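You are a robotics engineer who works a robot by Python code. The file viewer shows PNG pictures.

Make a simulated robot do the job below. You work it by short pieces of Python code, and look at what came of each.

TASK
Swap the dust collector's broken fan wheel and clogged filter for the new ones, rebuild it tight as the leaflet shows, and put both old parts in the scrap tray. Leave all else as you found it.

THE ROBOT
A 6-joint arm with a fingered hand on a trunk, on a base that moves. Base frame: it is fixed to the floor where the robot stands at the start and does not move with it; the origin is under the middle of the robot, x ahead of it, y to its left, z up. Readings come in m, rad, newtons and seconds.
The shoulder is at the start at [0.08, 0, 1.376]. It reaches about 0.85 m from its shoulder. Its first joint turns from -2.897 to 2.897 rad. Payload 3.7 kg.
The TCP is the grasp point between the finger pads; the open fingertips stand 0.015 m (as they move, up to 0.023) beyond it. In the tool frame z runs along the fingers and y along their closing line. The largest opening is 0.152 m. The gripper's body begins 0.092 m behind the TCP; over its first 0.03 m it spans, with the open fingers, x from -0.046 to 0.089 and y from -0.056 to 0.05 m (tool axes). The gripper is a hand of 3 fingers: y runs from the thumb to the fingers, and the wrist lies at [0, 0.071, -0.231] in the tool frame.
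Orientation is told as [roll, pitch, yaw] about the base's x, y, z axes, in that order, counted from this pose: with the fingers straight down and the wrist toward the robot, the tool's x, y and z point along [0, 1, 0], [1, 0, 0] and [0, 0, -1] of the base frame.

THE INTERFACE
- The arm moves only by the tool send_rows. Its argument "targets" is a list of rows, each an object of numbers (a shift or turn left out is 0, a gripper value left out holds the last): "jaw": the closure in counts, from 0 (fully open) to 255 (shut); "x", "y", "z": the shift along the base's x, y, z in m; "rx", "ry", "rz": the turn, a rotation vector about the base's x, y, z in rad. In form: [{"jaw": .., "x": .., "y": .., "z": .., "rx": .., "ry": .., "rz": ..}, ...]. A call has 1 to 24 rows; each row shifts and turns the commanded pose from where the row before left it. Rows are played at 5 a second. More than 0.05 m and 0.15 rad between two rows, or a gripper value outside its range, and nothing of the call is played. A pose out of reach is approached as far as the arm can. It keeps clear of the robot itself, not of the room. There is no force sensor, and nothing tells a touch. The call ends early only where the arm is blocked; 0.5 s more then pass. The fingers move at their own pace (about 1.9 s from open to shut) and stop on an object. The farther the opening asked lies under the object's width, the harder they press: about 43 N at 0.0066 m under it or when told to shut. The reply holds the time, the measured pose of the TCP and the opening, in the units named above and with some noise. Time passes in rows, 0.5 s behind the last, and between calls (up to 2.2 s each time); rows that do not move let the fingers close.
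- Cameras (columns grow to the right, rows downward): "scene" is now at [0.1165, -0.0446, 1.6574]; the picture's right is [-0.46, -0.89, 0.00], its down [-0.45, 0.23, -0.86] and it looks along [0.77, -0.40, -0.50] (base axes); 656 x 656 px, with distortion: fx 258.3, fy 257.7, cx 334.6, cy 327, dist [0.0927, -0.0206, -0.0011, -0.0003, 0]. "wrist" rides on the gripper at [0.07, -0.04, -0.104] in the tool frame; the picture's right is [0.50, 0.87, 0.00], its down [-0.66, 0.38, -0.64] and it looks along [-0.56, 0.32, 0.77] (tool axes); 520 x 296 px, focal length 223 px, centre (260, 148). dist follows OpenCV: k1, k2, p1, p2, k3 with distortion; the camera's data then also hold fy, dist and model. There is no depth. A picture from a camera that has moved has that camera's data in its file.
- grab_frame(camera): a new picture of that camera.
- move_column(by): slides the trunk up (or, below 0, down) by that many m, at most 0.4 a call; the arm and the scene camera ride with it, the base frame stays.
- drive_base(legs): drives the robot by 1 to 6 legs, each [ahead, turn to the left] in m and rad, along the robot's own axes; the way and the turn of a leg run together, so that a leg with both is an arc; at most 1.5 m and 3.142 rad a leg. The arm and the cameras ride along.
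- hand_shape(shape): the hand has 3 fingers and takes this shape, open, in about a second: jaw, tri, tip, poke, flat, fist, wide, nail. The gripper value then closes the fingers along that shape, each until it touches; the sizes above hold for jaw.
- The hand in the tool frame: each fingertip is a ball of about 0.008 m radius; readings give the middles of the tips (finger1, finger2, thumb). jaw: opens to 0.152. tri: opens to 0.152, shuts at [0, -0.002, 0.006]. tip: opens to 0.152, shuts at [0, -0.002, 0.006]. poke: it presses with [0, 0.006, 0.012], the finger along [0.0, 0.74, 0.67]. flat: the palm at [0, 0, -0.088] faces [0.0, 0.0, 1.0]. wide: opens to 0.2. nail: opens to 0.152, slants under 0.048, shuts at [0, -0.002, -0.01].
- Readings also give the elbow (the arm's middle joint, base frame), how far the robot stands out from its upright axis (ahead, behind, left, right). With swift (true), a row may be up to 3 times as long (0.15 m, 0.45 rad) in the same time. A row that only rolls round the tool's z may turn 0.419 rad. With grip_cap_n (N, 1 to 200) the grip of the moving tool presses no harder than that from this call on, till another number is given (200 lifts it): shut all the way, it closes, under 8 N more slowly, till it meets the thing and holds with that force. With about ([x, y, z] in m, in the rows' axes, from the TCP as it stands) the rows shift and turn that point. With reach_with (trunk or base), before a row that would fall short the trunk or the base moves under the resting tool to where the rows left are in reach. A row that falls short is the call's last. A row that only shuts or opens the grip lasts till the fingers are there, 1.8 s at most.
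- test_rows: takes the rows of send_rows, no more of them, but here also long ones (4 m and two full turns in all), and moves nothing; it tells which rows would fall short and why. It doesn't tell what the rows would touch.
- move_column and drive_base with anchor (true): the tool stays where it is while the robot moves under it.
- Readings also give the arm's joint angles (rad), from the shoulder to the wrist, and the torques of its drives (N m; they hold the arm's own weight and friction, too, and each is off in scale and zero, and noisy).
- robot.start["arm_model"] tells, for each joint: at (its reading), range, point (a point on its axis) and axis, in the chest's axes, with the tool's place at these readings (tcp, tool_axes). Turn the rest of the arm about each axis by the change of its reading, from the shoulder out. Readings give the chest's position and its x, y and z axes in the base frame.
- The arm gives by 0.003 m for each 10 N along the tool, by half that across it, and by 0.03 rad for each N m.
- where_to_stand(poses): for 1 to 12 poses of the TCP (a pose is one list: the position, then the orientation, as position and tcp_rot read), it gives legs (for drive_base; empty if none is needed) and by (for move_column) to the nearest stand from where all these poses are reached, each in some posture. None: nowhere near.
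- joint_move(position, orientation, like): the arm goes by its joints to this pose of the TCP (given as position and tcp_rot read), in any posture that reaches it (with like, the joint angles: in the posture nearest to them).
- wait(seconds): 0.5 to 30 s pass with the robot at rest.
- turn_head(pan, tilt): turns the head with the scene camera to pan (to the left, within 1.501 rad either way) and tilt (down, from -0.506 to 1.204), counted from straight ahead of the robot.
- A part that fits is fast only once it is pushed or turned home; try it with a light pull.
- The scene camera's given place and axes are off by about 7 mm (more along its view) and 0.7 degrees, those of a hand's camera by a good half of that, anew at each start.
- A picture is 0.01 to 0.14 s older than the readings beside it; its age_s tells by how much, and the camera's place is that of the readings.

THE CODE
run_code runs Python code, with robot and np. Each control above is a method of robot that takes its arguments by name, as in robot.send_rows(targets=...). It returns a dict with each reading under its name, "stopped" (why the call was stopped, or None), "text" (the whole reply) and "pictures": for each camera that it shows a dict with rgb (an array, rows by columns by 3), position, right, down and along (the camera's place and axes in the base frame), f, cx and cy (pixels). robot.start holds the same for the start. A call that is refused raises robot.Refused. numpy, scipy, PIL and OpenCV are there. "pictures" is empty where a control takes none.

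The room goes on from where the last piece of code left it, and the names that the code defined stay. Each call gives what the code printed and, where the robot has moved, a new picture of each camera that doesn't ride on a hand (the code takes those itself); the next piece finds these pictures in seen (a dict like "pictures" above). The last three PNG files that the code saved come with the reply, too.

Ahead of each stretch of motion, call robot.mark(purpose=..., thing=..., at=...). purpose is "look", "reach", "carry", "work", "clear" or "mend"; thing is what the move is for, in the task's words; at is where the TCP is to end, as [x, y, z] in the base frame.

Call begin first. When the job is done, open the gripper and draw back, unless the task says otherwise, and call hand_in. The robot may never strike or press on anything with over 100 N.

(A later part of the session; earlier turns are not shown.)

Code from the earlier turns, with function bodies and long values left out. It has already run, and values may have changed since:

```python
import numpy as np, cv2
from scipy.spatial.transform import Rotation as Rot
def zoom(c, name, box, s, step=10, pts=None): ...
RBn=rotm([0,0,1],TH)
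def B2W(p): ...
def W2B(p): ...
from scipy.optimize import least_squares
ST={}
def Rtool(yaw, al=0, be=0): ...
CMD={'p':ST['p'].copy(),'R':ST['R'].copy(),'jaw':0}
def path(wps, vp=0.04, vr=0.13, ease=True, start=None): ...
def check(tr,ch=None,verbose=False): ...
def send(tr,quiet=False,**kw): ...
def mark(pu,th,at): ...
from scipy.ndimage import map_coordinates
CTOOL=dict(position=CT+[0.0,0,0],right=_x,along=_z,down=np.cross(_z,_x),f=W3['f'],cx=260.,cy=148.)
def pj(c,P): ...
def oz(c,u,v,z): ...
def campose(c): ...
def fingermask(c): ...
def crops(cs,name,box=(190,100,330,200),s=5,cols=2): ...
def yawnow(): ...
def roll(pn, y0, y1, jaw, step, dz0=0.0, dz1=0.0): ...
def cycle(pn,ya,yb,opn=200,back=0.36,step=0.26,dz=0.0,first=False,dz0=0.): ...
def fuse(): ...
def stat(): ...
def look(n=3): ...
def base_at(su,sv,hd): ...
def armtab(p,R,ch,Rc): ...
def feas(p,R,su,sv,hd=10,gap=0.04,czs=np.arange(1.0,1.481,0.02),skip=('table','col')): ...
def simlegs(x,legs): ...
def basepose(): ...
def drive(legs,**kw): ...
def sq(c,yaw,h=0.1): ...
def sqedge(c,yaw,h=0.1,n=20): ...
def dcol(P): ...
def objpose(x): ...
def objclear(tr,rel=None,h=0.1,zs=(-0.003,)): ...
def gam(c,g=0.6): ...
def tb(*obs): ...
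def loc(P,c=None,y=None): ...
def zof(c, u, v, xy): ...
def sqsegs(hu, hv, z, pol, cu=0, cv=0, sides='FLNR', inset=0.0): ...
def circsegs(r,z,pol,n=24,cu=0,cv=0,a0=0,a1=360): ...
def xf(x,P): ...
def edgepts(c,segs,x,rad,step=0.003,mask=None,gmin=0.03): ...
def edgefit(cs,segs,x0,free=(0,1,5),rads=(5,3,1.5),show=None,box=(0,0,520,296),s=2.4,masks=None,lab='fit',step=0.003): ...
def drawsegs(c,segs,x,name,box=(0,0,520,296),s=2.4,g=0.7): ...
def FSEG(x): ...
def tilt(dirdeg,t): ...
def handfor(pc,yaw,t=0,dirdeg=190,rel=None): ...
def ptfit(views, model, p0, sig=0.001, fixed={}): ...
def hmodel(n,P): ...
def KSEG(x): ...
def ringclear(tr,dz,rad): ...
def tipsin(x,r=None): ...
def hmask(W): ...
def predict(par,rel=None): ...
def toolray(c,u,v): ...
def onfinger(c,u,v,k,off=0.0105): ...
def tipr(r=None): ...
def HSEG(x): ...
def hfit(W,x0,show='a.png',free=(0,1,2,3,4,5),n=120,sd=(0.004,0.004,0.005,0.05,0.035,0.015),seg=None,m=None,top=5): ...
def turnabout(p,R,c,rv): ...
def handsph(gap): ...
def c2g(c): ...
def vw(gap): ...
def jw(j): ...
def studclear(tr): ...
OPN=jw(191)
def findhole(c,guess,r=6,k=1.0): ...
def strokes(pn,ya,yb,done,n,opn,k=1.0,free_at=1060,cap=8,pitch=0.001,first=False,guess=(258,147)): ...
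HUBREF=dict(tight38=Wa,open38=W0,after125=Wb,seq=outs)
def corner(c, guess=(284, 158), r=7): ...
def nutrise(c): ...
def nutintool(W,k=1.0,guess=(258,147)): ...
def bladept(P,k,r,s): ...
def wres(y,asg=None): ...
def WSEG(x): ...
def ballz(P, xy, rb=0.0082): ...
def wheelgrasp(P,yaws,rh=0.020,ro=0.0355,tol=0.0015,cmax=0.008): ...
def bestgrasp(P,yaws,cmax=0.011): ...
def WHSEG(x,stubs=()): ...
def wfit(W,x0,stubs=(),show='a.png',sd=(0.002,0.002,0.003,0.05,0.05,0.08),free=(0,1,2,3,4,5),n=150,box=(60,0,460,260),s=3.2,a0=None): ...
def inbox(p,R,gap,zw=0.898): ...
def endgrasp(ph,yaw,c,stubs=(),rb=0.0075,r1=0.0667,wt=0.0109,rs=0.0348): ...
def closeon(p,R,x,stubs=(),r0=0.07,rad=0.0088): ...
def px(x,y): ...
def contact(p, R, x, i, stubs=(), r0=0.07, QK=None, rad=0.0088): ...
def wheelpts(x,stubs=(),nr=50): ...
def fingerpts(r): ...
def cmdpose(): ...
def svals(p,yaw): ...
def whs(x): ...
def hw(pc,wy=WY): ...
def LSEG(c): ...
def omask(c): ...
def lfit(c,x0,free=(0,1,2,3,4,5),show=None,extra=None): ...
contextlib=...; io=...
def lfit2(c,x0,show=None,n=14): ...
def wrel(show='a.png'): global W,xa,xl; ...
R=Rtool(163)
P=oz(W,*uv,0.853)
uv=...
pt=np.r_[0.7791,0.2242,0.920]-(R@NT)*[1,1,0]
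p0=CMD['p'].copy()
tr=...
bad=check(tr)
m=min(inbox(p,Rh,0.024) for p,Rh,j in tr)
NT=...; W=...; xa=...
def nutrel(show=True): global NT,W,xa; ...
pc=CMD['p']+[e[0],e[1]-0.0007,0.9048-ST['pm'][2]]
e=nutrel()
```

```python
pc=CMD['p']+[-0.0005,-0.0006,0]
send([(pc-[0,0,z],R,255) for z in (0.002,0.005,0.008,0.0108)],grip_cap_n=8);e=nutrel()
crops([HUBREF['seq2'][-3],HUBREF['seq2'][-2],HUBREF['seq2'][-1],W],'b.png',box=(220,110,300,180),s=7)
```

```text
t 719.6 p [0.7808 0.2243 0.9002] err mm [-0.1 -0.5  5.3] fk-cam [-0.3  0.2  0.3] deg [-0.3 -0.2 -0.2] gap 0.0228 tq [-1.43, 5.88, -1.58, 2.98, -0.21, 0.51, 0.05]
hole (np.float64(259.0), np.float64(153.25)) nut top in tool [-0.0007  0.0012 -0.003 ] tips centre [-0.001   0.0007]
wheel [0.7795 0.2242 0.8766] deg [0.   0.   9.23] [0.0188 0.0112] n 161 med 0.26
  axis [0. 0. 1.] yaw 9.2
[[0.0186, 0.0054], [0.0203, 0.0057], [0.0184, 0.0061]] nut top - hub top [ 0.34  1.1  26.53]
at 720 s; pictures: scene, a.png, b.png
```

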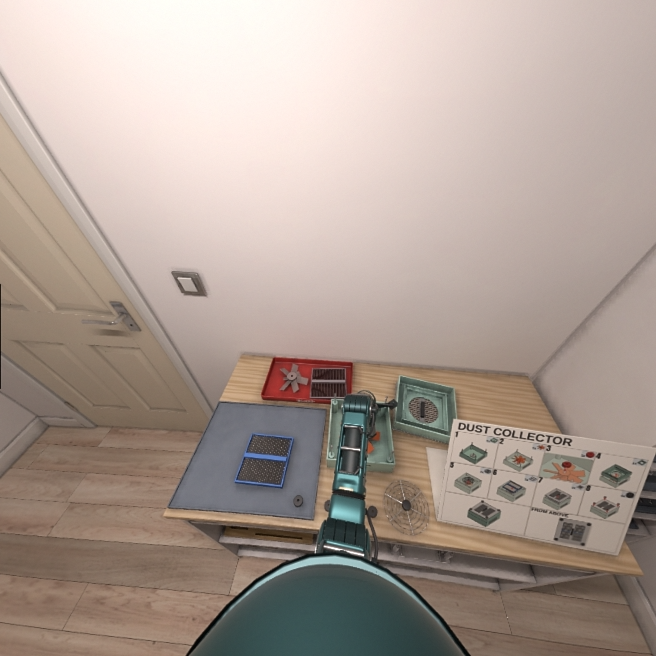

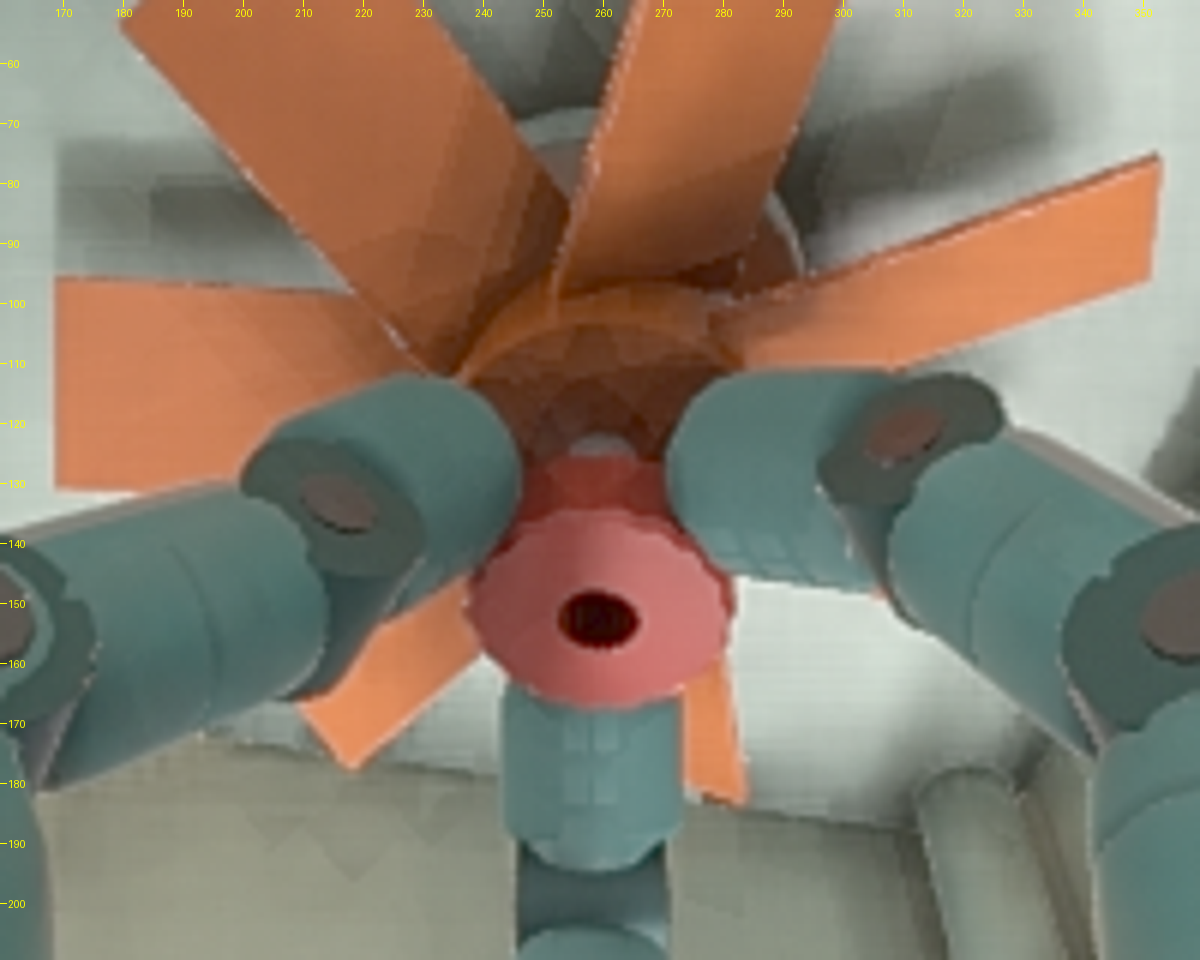

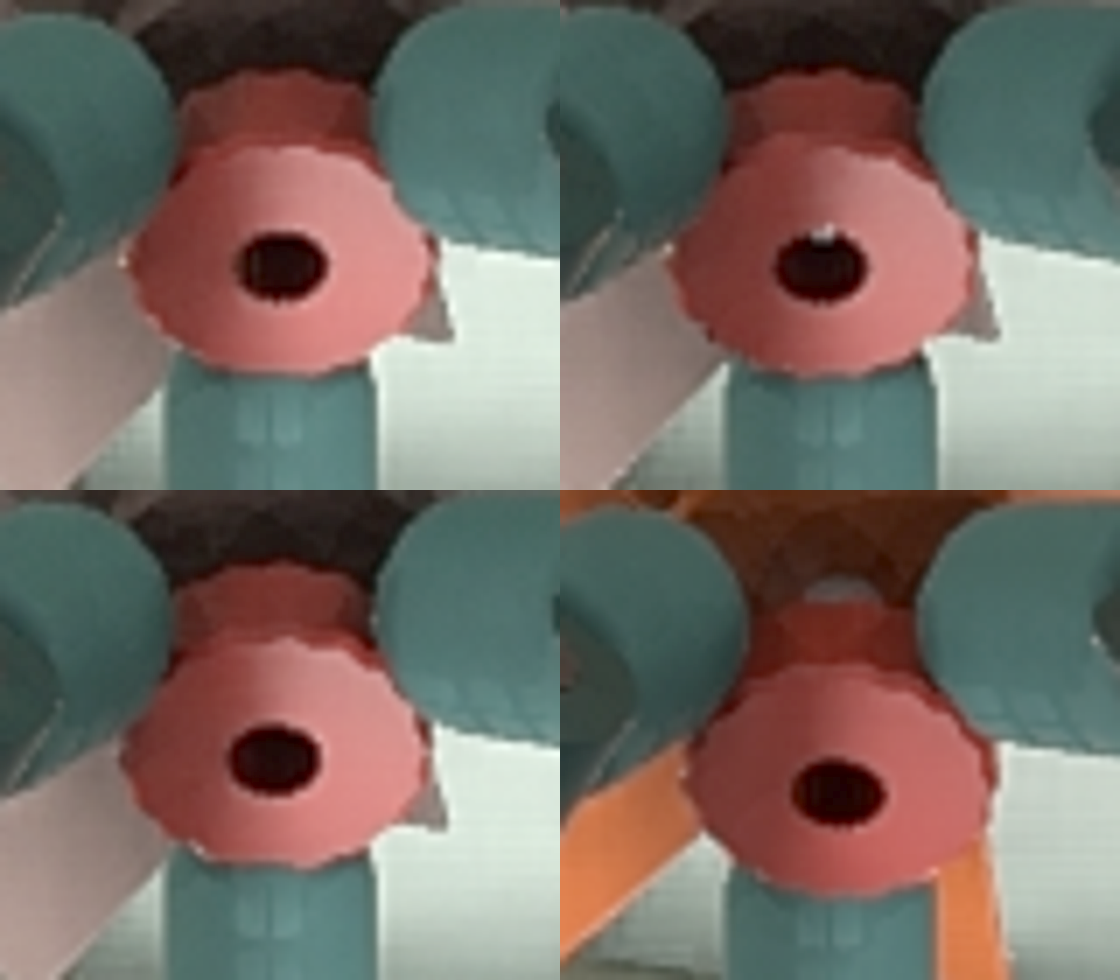

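```python
# shaft tip's height from the first picture of this stretch (old wheel seated), rebuilt camera
p_,R_=campose(W);c0=dict(W);R0_=Rtool(156.9);Mw=RBn@R0_@R_.T@RBn.T
for k in ('right','down','along'): c0[k]=Mw@np.array(W[k])
c0['position']=B2W(np.array([0.77376,0.21825,0.88218])+R0_@CTOOL['position'])
print('hub centre px',pj(c0,[0.7801,0.2232,0.8760]),'tip',zof(c0,247.0,158.9,[0.7801,0.2232]))
def NSEG(c,h=0.014):
    cp=W2B(c['position'])
    def seg(x):
        cl=(cp-x[:3])@Rot.from_rotvec(x[3:6]).as_matrix();a=np.degrees(np.arctan2(cl[1],cl[0]))
        return circsegs(x[6],0,0,n=36)+circsegs(x[7],0,0,n=16)+circsegs(x[6],-h,0,n=6,a0=a-32,a1=a+32)
    return seg
def redim(c):
    o=dict(c);im=c['rgb'].astype(float);g=np.clip(1.6*im[...,0]-1.0*im[...,1]+30,0,255);o['rgb']=np.repeat(g[...,None],3,2).astype(np.uint8);return o
def nfit(c,P0,free=(0,1,2),par=(0.0138,0.0041),show=None,red=True):
    x=np.r_[P0,0,0,0,par];return edgefit(redim(c) if red else c,NSEG(c),x,free=free,rads=(2.5,1.5,1),masks=[np.zeros(c['rgb'].shape[:2],bool)],step=0.001,show=show,box=(220,105,300,180),s=12,lab='nut')
for c,zz in [(HUBREF['seq'][2],0.892),(HUBREF['seq'][-1],0.893),(HUBREF['seq2'][0],0.894),(HUBREF['seq2'][-3],0.896),(HUBREF['seq2'][-2],0.896)]:
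    with contextlib.redirect_stdout(io.StringIO()): z=wfit(c,np.r_[0.7805,0.2255,0.877,0,0,np.radians(-36),0.0188,0.0112],stubs=(1,4),n=30,free=(0,1,2,5),show=None)
    uv=findhole(c,(258,148),6,1.33);P=oz(c,*uv,zz)
    with contextlib.redirect_stdout(io.StringIO()): y=nfit(c,P)
    print('ref nut-hub',np.round((y[:3]-z[:3])*1e3,2))
y=nfit(W,ST['pm']+ST['R']@NT);print('now',np.round((y[:3]-xa[:3])*1e3,2))
y=nfit(W,y[:3],free=(0,1,2,3,4),show='a.png');print('now',np.round((y[:3]-xa[:3])*1e3,2),np.round((xf(y,[0,0,-0.014])[0]-xa[:3])*1e3,2))
```

```text
hub centre px [[247.36800288 147.40126403]] tip (np.float64(0.887), np.float64(0.4))
ref nut-hub [ 0.72 -1.57 17.08]
ref nut-hub [-0.29  2.83 12.94]
ref nut-hub [-0.49  3.33 12.66]
ref nut-hub [-0.25  2.54 15.6 ]
ref nut-hub [-0.07  1.38 17.17]
nut [0.7794 0.2249 0.9027] deg [0. 0. 0.] [0.0138 0.0041] n 85 med 0.23
now [-0.1   0.69 26.03]
nut [0.7795 0.2234 0.9044] deg [-1.83  1.82  0.  ] [0.0138 0.0041] n 86 med 0.20
now [ 0.09 -0.73 27.74] [-0.35 -1.18 13.75]
at 720 s; pictures: a.png
```

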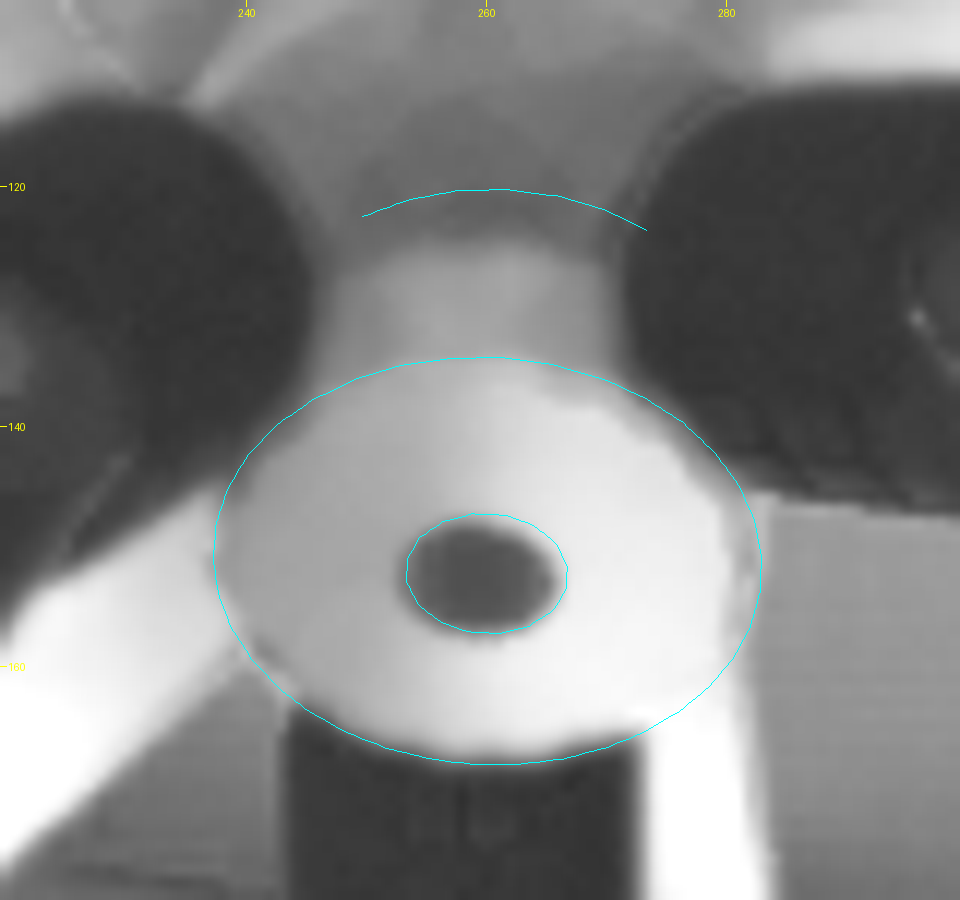

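```python
def holefit(c,guess):
    g=c['rgb'][...,0].astype(np.float32);u0,v0=findhole(c,guess,5,1.33);an=np.linspace(0,2*np.pi,40,endpoint=False);s=np.arange(0.5,1.6,0.02);E=[]
    for a in an:
        pr=map_coordinates(g,[v0+5.2*s*np.sin(a),u0+6.6*s*np.cos(a)],order=1);th=(pr[:8].mean()+pr[-8:].mean())/2;k=np.argmax(pr>th)
        if pr[-8:].mean()-pr[:8].mean()>40 and k>0: E.append([u0+6.6*s[k]*np.cos(a),v0+5.2*s[k]*np.sin(a)])
    E=np.array(E);sol=least_squares(lambda y:(np.hypot((E[:,0]-y[0])/y[2],(E[:,1]-y[1])/y[3])-1)*6,[u0,v0,6.6,5.2],loss='cauchy',f_scale=0.3);return sol.x
print(len(HUBREF['seq']),len(HUBREF['seq2']))
for c in [HUBREF['after125']]+HUBREF['seq'][::2]+HUBREF['seq2']:
    with contextlib.redirect_stdout(io.StringIO()): z=wfit(c,np.r_[0.7805,0.2255,0.877,0,0,np.radians(-36),0.0188,0.0112],stubs=(1,4),n=60,free=(0,1,2,5),show=None)
    h=holefit(c,(258,148));zz,res=zof(c,h[0],h[1],z[:2]);print(np.round(h,2),np.round(z[:3],4),round(np.degrees(z[5]),1),'top-hub %.1f'%((zz-z[2])*1e3),res,np.round((oz(c,h[0],h[1],zz)-z[:3])*1e3,1))
h=holefit(W,(259,152));print('now',h)
for hh in (0.023,0.024,0.025,0.026,0.027): print(hh,np.round((oz(W,h[0],h[1],xa[2]+hh)-xa[:3])*1e3,2))
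```

```text
4 7
[259.53 149.64   6.63   5.78] [0.7809 0.2258 0.8774] -36.0 top-hub 13.6 0.1 [ 0.1 -0.1 13.6]
[260.39 147.26   6.73   5.38] [0.7811 0.2255 0.8767] -35.9 top-hub 14.1 0.0 [-0.   0.  14.1]
[258.66 148.69   6.59   5.27] [0.7811 0.225  0.8774] -36.1 top-hub 15.2 0.0 [ 0.   0.  15.2]
[259.92 147.84   6.72   4.99] [0.7798 0.226  0.877 ] -35.9 top-hub 16.2 0.1 [ 0.   0.  16.2]
[259.88 148.76   6.56   5.08] [0.7817 0.2249 0.8782] -36.0 top-hub 16.6 0.2 [ 0.1  0.1 16.6]
[258.81 147.85   6.68   5.12] [0.7807 0.2262 0.8779] -36.0 top-hub 17.1 0.1 [ 0.  -0.1 17.1]
[260.43 148.31   6.69   5.08] [0.7812 0.2263 0.8775] -35.9 top-hub 17.5 0.1 [ 0.   0.  17.5]
[259.8  147.63   6.6    5.04] [0.7814 0.2262 0.8775] -35.9 top-hub 18.1 0.1 [ 0.1  0.  18.1]
[256.92 147.83   6.71   5.03] [0.7806 0.2254 0.877 ] -36.1 top-hub 18.6 0.2 [ 0.1 -0.  18.6]
[258.78 148.13   6.64   5.1 ] [0.7815 0.226  0.8769] -36.0 top-hub 18.7 0.0 [ 0.  -0.  18.7]
now [259.35314082 152.8463634    6.64045514   4.84762529]
0.023 [-0.47  3.73 23.  ]
0.024 [-0.28  2.88 24.  ]
0.025 [-0.09  2.04 25.  ]
0.026 [ 0.1   1.19 26.  ]
0.027 [ 0.29  0.34 27.  ]
at 720 s; pictures: none, as the robot has not moved
```

```python
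mark('mend','hub nut',CMD['p']+[0,-0.0025,0])
p0=CMD['p'].copy()
send([(p0+[0,-0.0005,0.003],R,255),(p0+[0,-0.0015,0.003],R,255),(p0+[0,-0.0025,0.003],R,255)],grip_cap_n=8);e=nutrel()
h=holefit(W,(259,152));print('now',h,[np.round((oz(W,h[0],h[1],xa[2]+hh)-xa[:3])*1e3,2) for hh in (0.0245,0.022)],zof(W,h[0],h[1],xa[:2])[0]-xa[2])
```

```text
t 720.8 p [0.7805 0.2228 0.8962] err mm [-0.4  0.5 -1.7] fk-cam [-1.8 -0.1  0.1] deg [-0.1  0.2 -0.2] gap 0.0227 tq [-0.94, 8.97, -1.69, 6.9, -0.5, 0.47, -0.05]
hole (np.float64(259.75), np.float64(151.25)) nut top in tool [-0.0003  0.0016 -0.0012] tips centre [-0.0008  0.0008]
wheel [0.779  0.2244 0.8766] deg [0.   0.   9.22] [0.0188 0.0112] n 162 med 0.27
  axis [0. 0. 1.] yaw 9.2
[[0.0189, 0.0051], [0.0203, 0.0057], [0.0184, 0.0061]] nut top - hub top [ 0.12 -0.79 20.75]
now [259.7473141  150.74975389   6.54281928   5.03573985] [array([ 0.95, -4.33, 24.5 ]), array([ 0.46, -2.24, 22.  ])] 0.019370521156540366
at 721 s; pictures: scene, a.png
```

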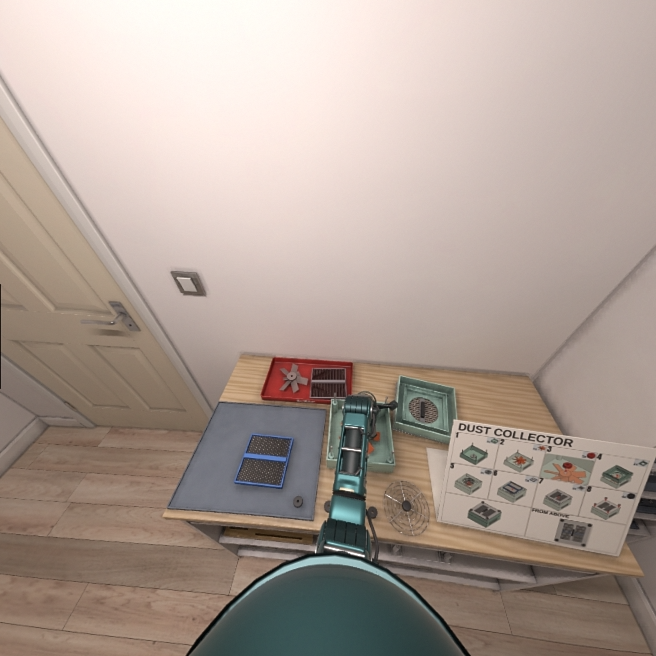

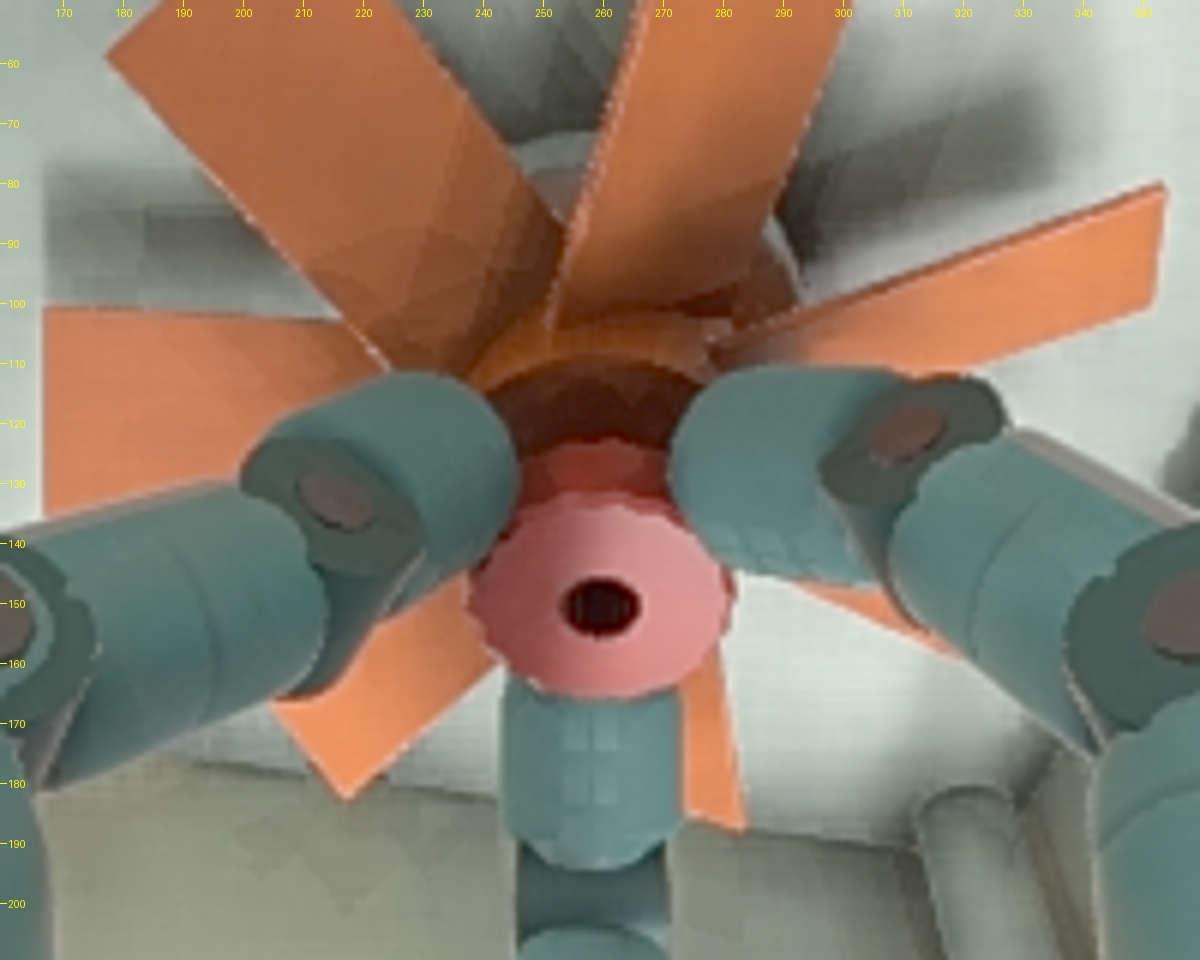

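```python
mark('work','hub nut',[0.780,0.2238,0.892])
p0=CMD['p'].copy();off=np.array([-0.0008,0.0018,0]);c0=p0+R@off;c0[2]-=0.0028
tr=[(c0-R@off,R,255)]
ys=np.r_[159,np.linspace(159,42,15)[1:],38]
for i,y in enumerate(ys):
    Ry_=Rtool(y);tr.append((c0-Ry_@off*(1-0.3*i/len(ys))-[0,0,0.0004*i/len(ys)],Ry_,255))
print(c0)
if not check(tr):
    send(tr,grip_cap_n=8);W=look();print(tipr());h=holefit(W,(259,150))
    xa=wfit(W,xa,n=80,free=(0,1,2,5),sd=(0.001,0.001,0.001,0,0,0.1),show=None);print(h,zof(W,h[0],h[1],xa[:2]),xa[2]);zoom(gam(W),'a.png',(160,50,360,210),6,10)
```

```text
[0.77936082 0.22353592 0.89508898]
rows 17 bad [] d 0.498..0.594 maxdq 0.19 {'armleaf': (0.2, 0), 'handleaf': (0.114, 3), 'wall': (0.221, 16), 'table': (0.045, 5), 'col': (-0.009, 0), 'armcol': (0.164, 0), 'tN': (0.088, 10), 'tF': (0.256, 11), 'tR': (0.088, 9), 'tL': (0.339, 3), 'hous': (0.085, 8)}
t 724.7 p [0.7774 0.2236 0.895 ] err mm [-0.6  0.4  0.3] fk-cam [-0.1  0.9  0.5] deg [ 0.   0.3 -0.3] gap 0.0226 tq [0.11, 12.73, -1.66, 4.77, -0.98, -0.19, 0.28]
[[0.0189, 0.0051], [0.0203, 0.0057], [0.0166, 0.0062]]
wheel [0.7792 0.2254 0.8765] deg [0.   0.   9.09] [0.0188 0.0112] n 157 med 0.23
  axis [0. 0. 1.] yaw 9.1
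[260.59615089 151.78711839   6.78826497   5.11646936] (np.float64(0.8968), np.float64(1.0)) 0.8765041427841267
at 725 s; pictures: scene, a.png
```

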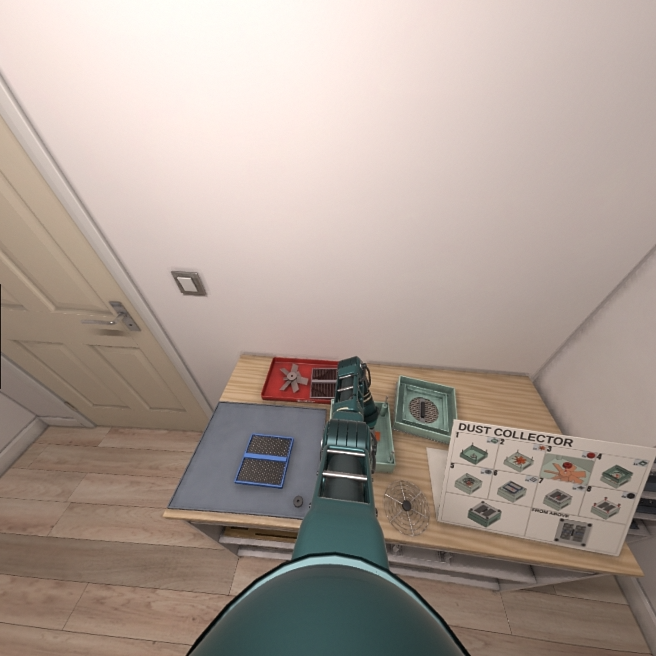

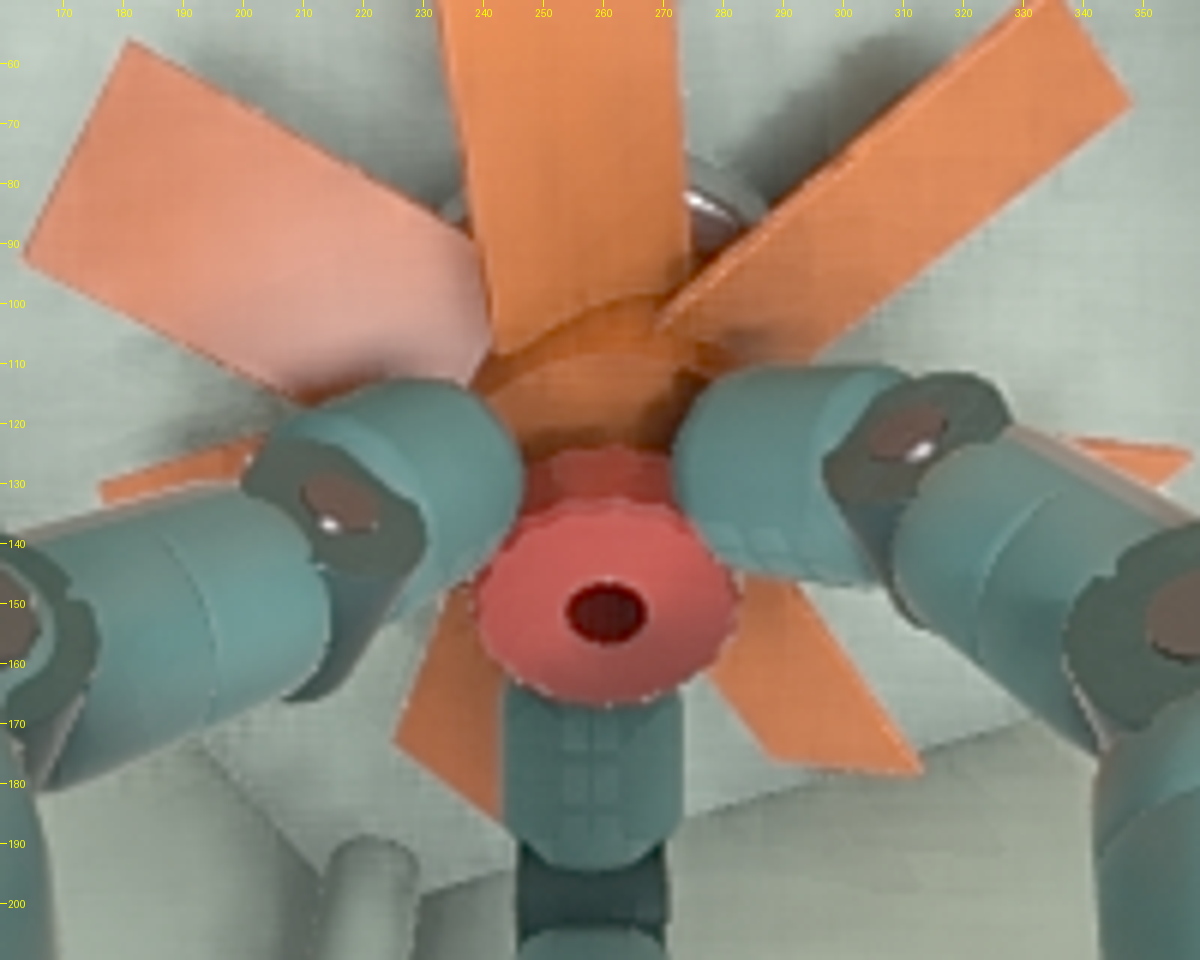

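```python
HN=dict(done=125,log=[])
def hubstroke(n,z0=0.8912,cap=8,pre=-0.001,ya=163,yb=38,xy=(0.7799,0.2238)):
    global W,xa
    for i in range(n):
        pn=np.r_[xy,z0-HN['done']/360*0.001]
        r=send(cycle(pn,ya,yb,opn=OPN,dz0=pre,dz=-0.0003),quiet=True,grip_cap_n=cap);HN['done']+=ya-yb
        W=look();h=holefit(W,(259,150))
        with contextlib.redirect_stdout(io.StringIO()): xa=wfit(W,xa,n=40,free=(0,1,2,5),sd=(0.001,0.001,0.001,0,0,0.1),show=None)
        zz,res=zof(W,h[0],h[1],xa[:2]);HN['log'].append(W)
        print(HN['done'],'t',r['t'],'err',np.round((ST['pm']-CMD['p'])*1e3,1),'gap',r['finger_gap'],'hole',np.round(h[:2],1),'top-hub %.1f'%((zz-xa[2])*1e3),res,'wheel',np.round(xa[:2],4),round(np.degrees(xa[5]),1),'tq',r['joint torques'])
        if r['stopped'] or r['finger_gap']<0.016: print('CHECK');break
hubstroke(3);crops(HN['log'],'a.png',box=(220,110,300,180),s=6,cols=3)
```

```text
250 t 731.2 err [-1.7  0.5 -0.3] gap 0.0226 hole [258.5 150. ] top-hub 19.9 1.0 wheel [0.7787 0.2253] 9.1 tq [0.32, 14.01, -1.7, 5.86, -1.25, -0.2, 0.4]
375 t 737.7 err [0.2 0.5 0.1] gap 0.0248 hole [258.3 147.7] top-hub 19.5 1.1 wheel [0.7792 0.2257] 9.1 tq [0.31, 13.55, -1.54, 5.16, -1.19, -0.8, 0.23]
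500 t 743.8 err [-0.8 -0.2  0.2] gap 0.0216 hole [259.9 149.1] top-hub 19.0 1.0 wheel [0.7793 0.2256] 9.2 tq [-0.24, 13.9, -2.0, 4.94, -0.96, -0.34, 0.2]
at 744 s; pictures: scene, a.png
```

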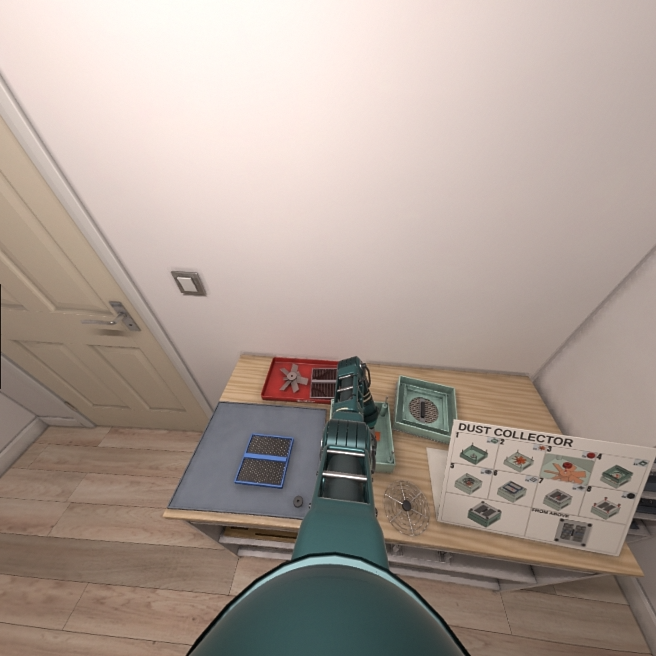

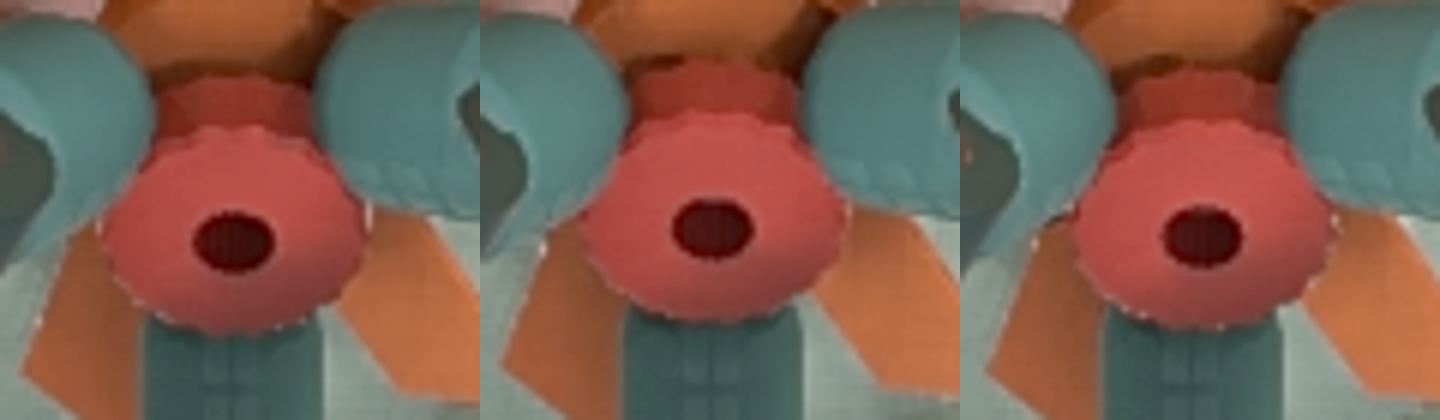

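```python
for i in range(8): hubstroke(1,z0=0.8912-HN['done']/360*0.00025,pre=-0.0005)
crops(HN['log'][-6:]+[HUBREF['tight38']],'a.png',box=(220,110,300,180),s=4,cols=4)
```

```text
625 t 750.2 err [-0.6  0.4 -0.5] gap 0.0236 hole [258.3 149.8] top-hub 18.5 1.2 wheel [0.7794 0.2252] 9.0 tq [-1.6, 15.02, -1.8, 5.91, -0.45, 0.17, 0.17]
750 t 756.7 err [-1.  0.  0.] gap 0.0207 hole [259.1 148.5] top-hub 18.1 1.0 wheel [0.7787 0.2255] 9.1 tq [-1.45, 15.01, -1.9, 6.06, -0.53, 0.18, 0.12]
875 t 763.2 err [-0.8  0.3  0.1] gap 0.0234 hole [258.6 148.6] top-hub 17.7 1.1 wheel [0.7787 0.2255] 9.0 tq [-0.07, 13.92, -1.54, 5.03, -1.05, -0.37, 0.11]
1000 t 769.7 err [-0.1 -0.1 -0. ] gap 0.0247 hole [259.4 148.5] top-hub 17.2 1.1 wheel [0.7794 0.2256] 9.2 tq [-0.68, 13.14, -1.81, 4.91, -0.27, -0.4, 0.01]
1125 t 776.4 err [-1.9  0.7  0.1] gap 0.0244 hole [258.3 149.9] top-hub 16.9 1.2 wheel [0.7786 0.2254] 9.0 tq [0.22, 14.77, -1.87, 5.62, -1.17, -0.02, 0.29]
1250 t 782.8 err [-1.4  0.3  0.8] gap 0.0225 hole [259.2 149.1] top-hub 16.3 1.1 wheel [0.7791 0.2255] 9.1 tq [-0.97, 14.63, -1.72, 5.58, -0.52, 0.19, 0.16]
1375 t 789.3 err [-0.8  0.2  1. ] gap 0.023 hole [259.7 149. ] top-hub 16.0 1.1 wheel [0.7792 0.2259] 9.2 tq [0.1, 14.79, -1.67, 5.72, -0.92, -0.06, 0.19]
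1500 t 795.6 err [ 0.2 -0.8  0.6] gap 0.0248 hole [260.5 147.6] top-hub 15.6 1.1 wheel [0.7794 0.2257] 8.5 tq [-0.85, 14.09, -1.51, 5.35, -0.37, -0.34, 0.2]
at 796 s; pictures: scene, a.png
```

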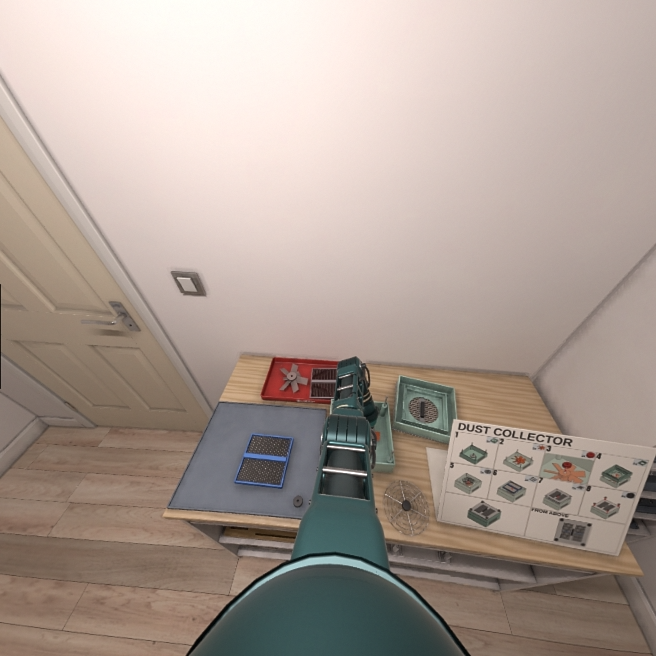

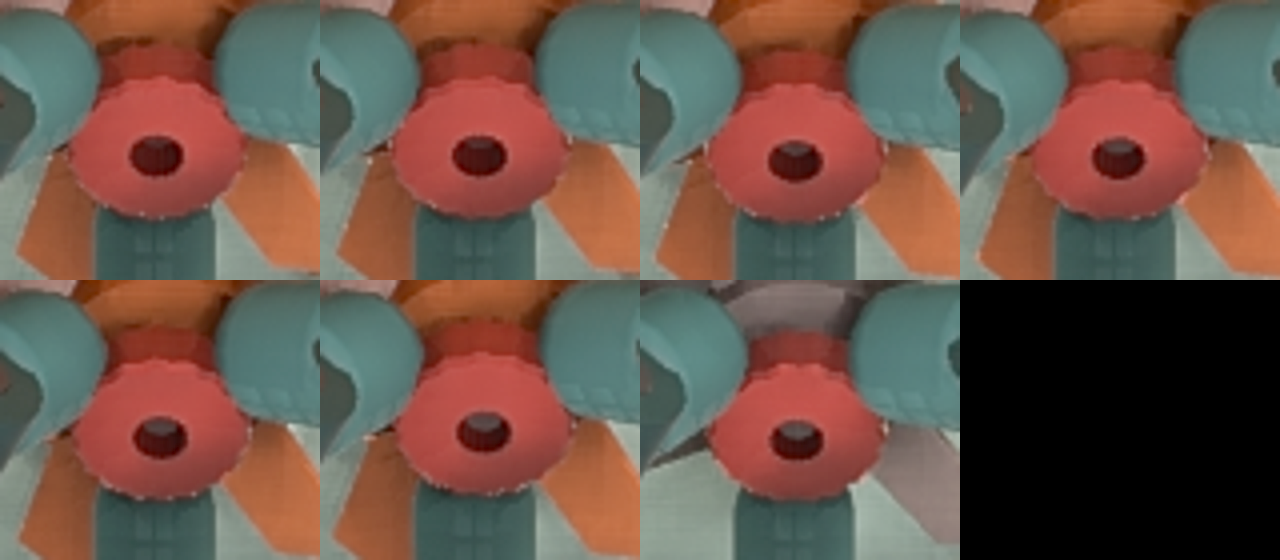

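```python
def hubread():
    global W,xa
    r=ST['r'];W=look();h=holefit(W,(259,150))
    with contextlib.redirect_stdout(io.StringIO()):
        xa=wfit(W,xa,n=60,free=(0,1,2,5),sd=(0.001,0.001,0.001,0,0,0.1),show=None)
        y=lfit2(W,np.r_[xa[:2],0.8977,0,0,HN.get('hy',np.radians(1.5)),0.0029],n=6)
    HN['hy']=y[5];zz,res=zof(W,h[0],h[1],xa[:2]);HN['log'].append(W)
    print(HN['done'],'yaw',round(yawnow()),'err',np.round((ST['pm']-CMD['p'])*1e3,1),'gap',r['finger_gap'],'top-hub %.1f'%((zz-xa[2])*1e3),'wheel',np.round(xa[:2],4),round(np.degrees(xa[5]),1),'housing yaw %.1f'%np.degrees(y[5]),'tq',r['joint torques'],'rot err',np.round(np.degrees(Rot.from_matrix(ST['R']@CMD['R'].T).as_rotvec()),1))
    return r['joint torques'][6],np.degrees(y[5])
hubread()
pn=np.r_[0.7799,0.2238,0.8862]
send(cycle(pn,163,100,opn=OPN,dz0=-0.001),quiet=True,grip_cap_n=10);HN['done']+=63;t,hy=hubread()
if t<0.4 and hy>0.3:
    send(roll(pn,100,38,255,0.26,dz0=-0.001),quiet=True,grip_cap_n=10);HN['done']+=62;t,hy=hubread()
```

```text
1500 yaw 38 err [ 0.2 -0.8  0.6] gap 0.0248 top-hub 15.6 wheel [0.7794 0.2257] 8.5 housing yaw 1.6 tq [-0.85, 14.09, -1.51, 5.35, -0.37, -0.34, 0.2] rot err [-0.2  0.3  0.3]
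1563 yaw 100 err [-1.9 -0.2  1.6] gap 0.0196 top-hub 14.9 wheel [0.7781 0.2265] 12.8 housing yaw 1.7 tq [-1.84, 12.1, -1.98, 6.68, -0.51, 0.69, 0.62] rot err [-0.2  0.   0.2]
at 801 s; pictures: scene
```

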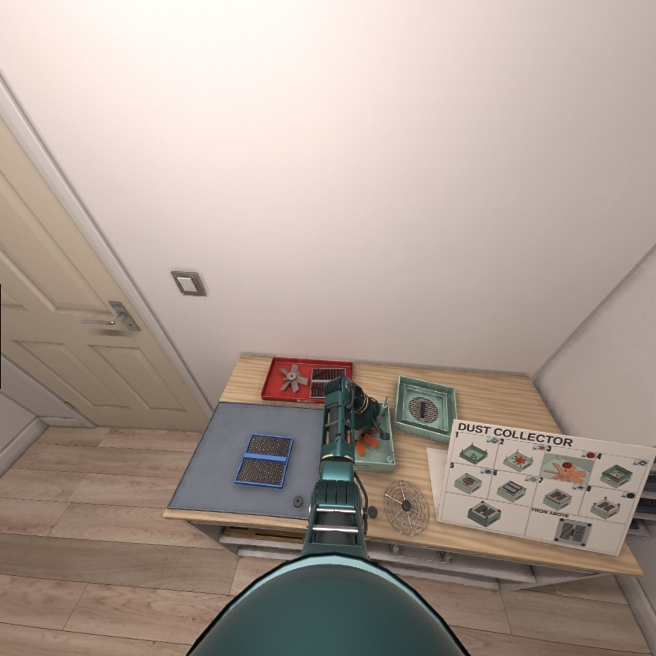

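```python
send(roll(pn,100,38,255,0.26,dz0=-0.001),quiet=True,grip_cap_n=10);HN['done']+=62;t,hy=hubread()
crops(HN['log'][-3:]+[HUBREF['tight38']],'a.png',box=(225,115,295,175),s=8,cols=2)
```

```text
1625 yaw 38 err [-0.  -0.7  1.3] gap 0.0193 top-hub 14.5 wheel [0.7807 0.2269] 11.8 housing yaw 1.7 tq [-0.64, 12.88, -1.62, 3.91, -0.36, -0.62, 0.04] rot err [0.  0.1 0.2]
at 802 s; pictures: scene, a.png
```

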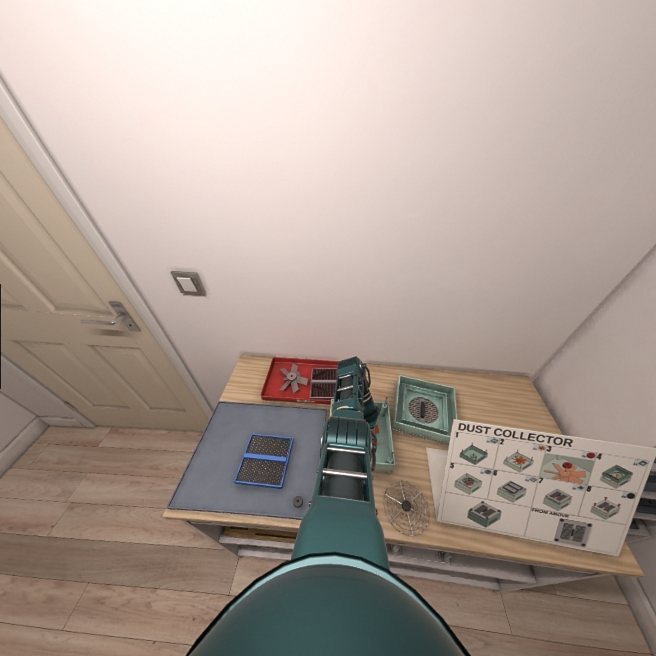

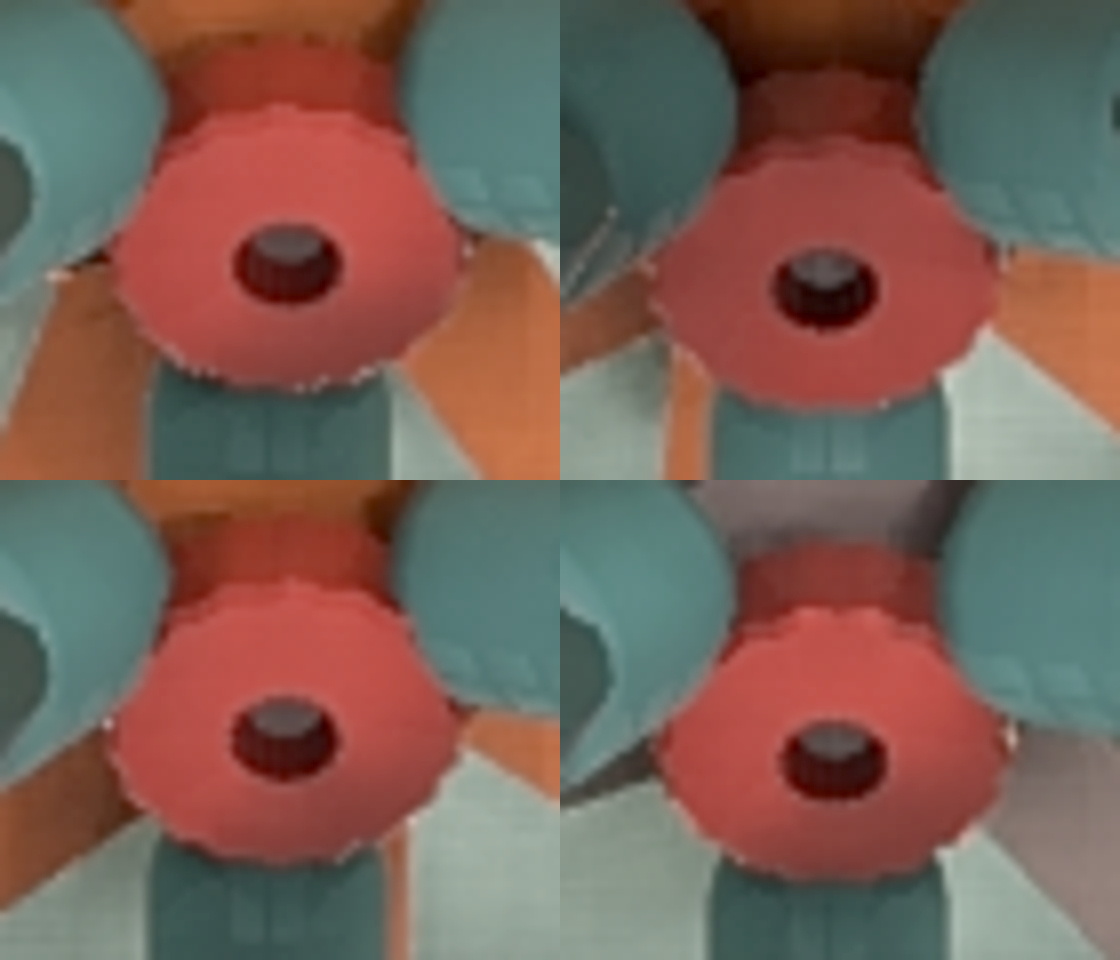

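```python
def tipdepth(c):
    h=holefit(c,(259,149));g=c['rgb'][...,1].astype(np.float32);vs=np.arange(-6,6,0.05)
    pr=np.mean([map_coordinates(g,[h[1]+vs,np.full(len(vs),h[0]+du)],order=1) for du in (-1,0,1)],0)
    lo=pr[(vs>1.5)&(vs<3)].mean();k=np.argmax(pr[(vs>-4.5)&(vs<0)]);hi=pr[(vs>-4.5)&(vs<0)][k];i0=np.where(vs>-4.5)[0][0]+k
    j=i0+np.argmax(pr[i0:]<(lo+hi)/2)
    gr=c['rgb'][...,0].astype(np.float32);p2=np.mean([map_coordinates(gr,[h[1]+np.arange(2,9,0.05),np.full(140,h[0]+du)],order=1) for du in (-1,0,1)],0);far=2+0.05*np.argmax(p2>(p2[:15].mean()+p2[-15:].mean())/2)
    return round(far-vs[j],2)
print([tipdepth(c) for c in HN['log'][-9:]],'ref',tipdepth(HUBREF['tight38']),tipdepth(HUBREF['open38']),tipdepth(HUBREF['after125']),[tipdepth(c) for c in HUBREF['seq']])
def phase(c,xy):
    best=[]
    for ph in np.radians(np.arange(0,51.4,2)):
        x0=np.r_[xy,0.8765,0,0,ph,0.0188,0.0112];best.append((len(edgepts(c,WHSEG(x0),x0,2.5,0.004,fingermask(c),gmin=0.15)),ph))
    return wfit(c,np.r_[xy,0.8765,0,0,max(best)[1],0.0188,0.0112],n=40,free=(0,1,2,5),sd=(0.001,0.001,0.001,0,0,0.03),show=None)
for c in HN['log'][-4:]: phase(c,[0.7792,0.2252])
crops([HN['log'][-3],HN['log'][-2],HN['log'][-1]],'a.png',box=(100,0,420,220),s=2,cols=2)
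```

```text
[np.float64(7.25), np.float64(7.0), np.float64(6.7), np.float64(6.55), np.float64(6.0), np.float64(5.4), np.float64(5.35), np.float64(5.4), np.float64(5.6)] ref 5.35 5.35 5.5 [np.float64(5.75), np.float64(6.35), np.float64(7.0), np.float64(7.05)]
wheel [0.7794 0.2257 0.8776] deg [0.  0.  8.5] [0.0188 0.0112] n 163 med 0.23
  axis [0. 0. 1.] yaw 8.5
wheel [0.7794 0.2257 0.8776] deg [0.   0.   8.49] [0.0188 0.0112] n 162 med 0.24
  axis [0. 0. 1.] yaw 8.5
wheel [0.78   0.2244 0.8774] deg [ 0.  0. 33.] [0.0188 0.0112] n 151 med 0.22
  axis [0. 0. 1.] yaw 33.0
wheel [0.7796 0.2247 0.8771] deg [ 0.    0.   31.43] [0.0188 0.0112] n 162 med 0.24
  axis [0. 0. 1.] yaw 31.4
at 802 s; pictures: a.png
```

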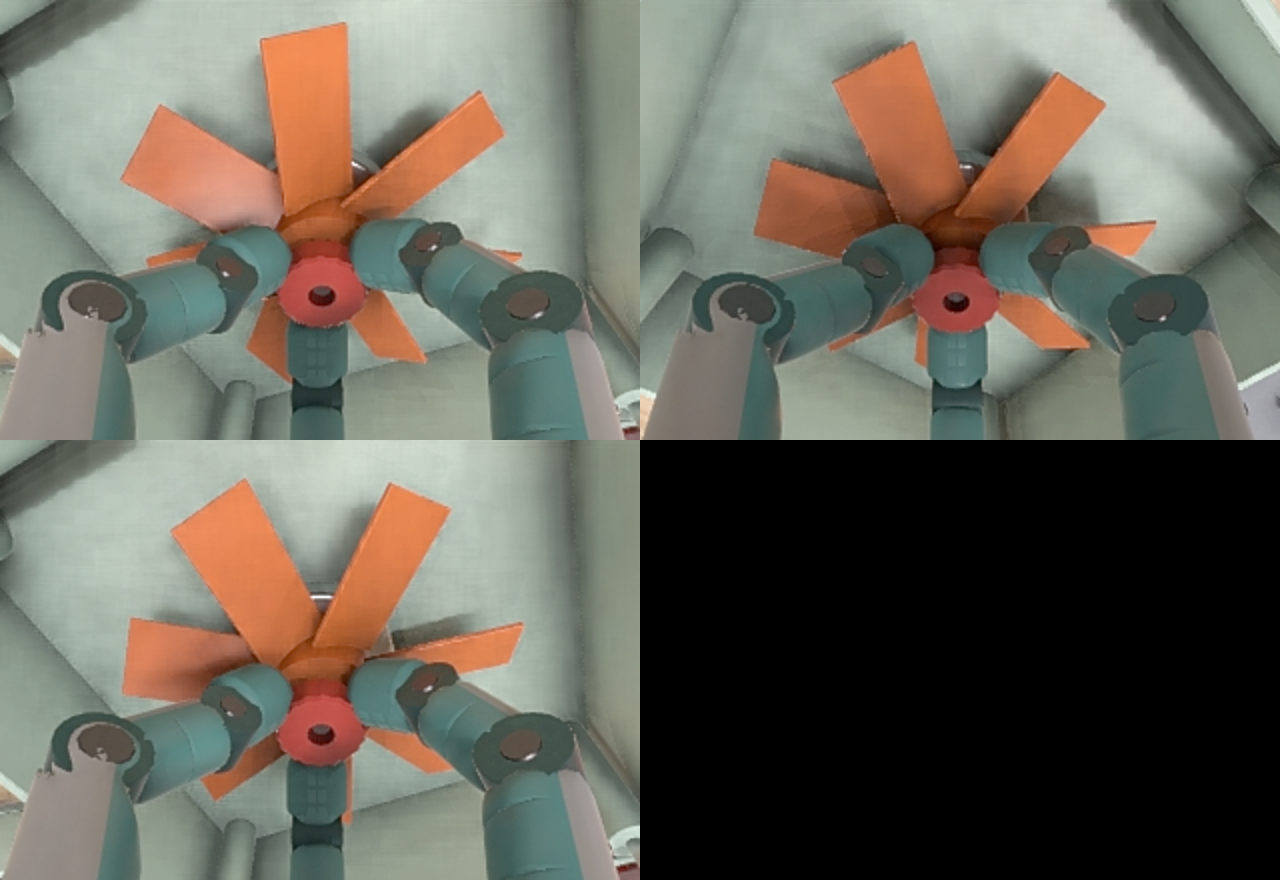

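```python
xa[5]=np.radians(31.4)
pn=np.r_[0.7799,0.2242,0.8866]
send(cycle(pn,88,76,opn=OPN,dz0=-0.0015),quiet=True,grip_cap_n=20);HN['done']+=12;t,hy=hubread();print(tipr(),tipdepth(W))
y=76
while hy>0.6 and y>42:
    send(roll(pn,y,y-12,255,0.26,dz0=-0.0015),quiet=True,grip_cap_n=20);y-=12;HN['done']+=12;t,hy=hubread();print(tipr(),tipdepth(W))
crops(HN['log'][-4:],'a.png',box=(225,115,295,175),s=8,cols=2)
```

```text
1637 yaw 76 err [ 0.4 -1.5  0.2] gap 0.0243 top-hub 14.7 wheel [0.7797 0.2244] 31.2 housing yaw 1.5 tq [-2.31, 11.98, -1.7, 5.58, 0.2, -0.39, 0.19] rot err [-0.1  0.3  0.4]
[[0.0199, 0.0055], [0.018, 0.0048], [0.0167, 0.006]] 5.65
1649 yaw 64 err [-2.6 -1.3 -0.6] gap 0.0238 top-hub 14.6 wheel [0.7785 0.2246] 31.2 housing yaw 1.5 tq [-1.48, 14.32, -1.67, 6.23, -0.09, 0.29, 0.38] rot err [-0.2  0.4  0.6]
[[0.0182, 0.0057], [0.0199, 0.0053], [0.0167, 0.006]] 5.45
1661 yaw 52 err [-3.   0.1 -0.4] gap 0.0238 top-hub 14.6 wheel [0.7791 0.2245] 31.4 housing yaw 1.7 tq [-0.75, 14.73, -1.58, 6.36, -0.4, 0.47, 0.66] rot err [-0.1  0.3  0.8]
[[0.0176, 0.0044], [0.021, 0.0049], [0.0161, 0.0046]] 5.65
1673 yaw 40 err [ 0.4  1.  -1. ] gap 0.0247 top-hub 14.6 wheel [0.7791 0.2244] 31.3 housing yaw 1.7 tq [0.18, 12.89, -1.86, 4.21, -0.66, -0.89, 0.36] rot err [-0.1  0.4  0.9]
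[[0.0176, 0.0044], [0.0183, 0.0051], [0.019, 0.0056]] 5.6
at 809 s; pictures: scene, a.png
```

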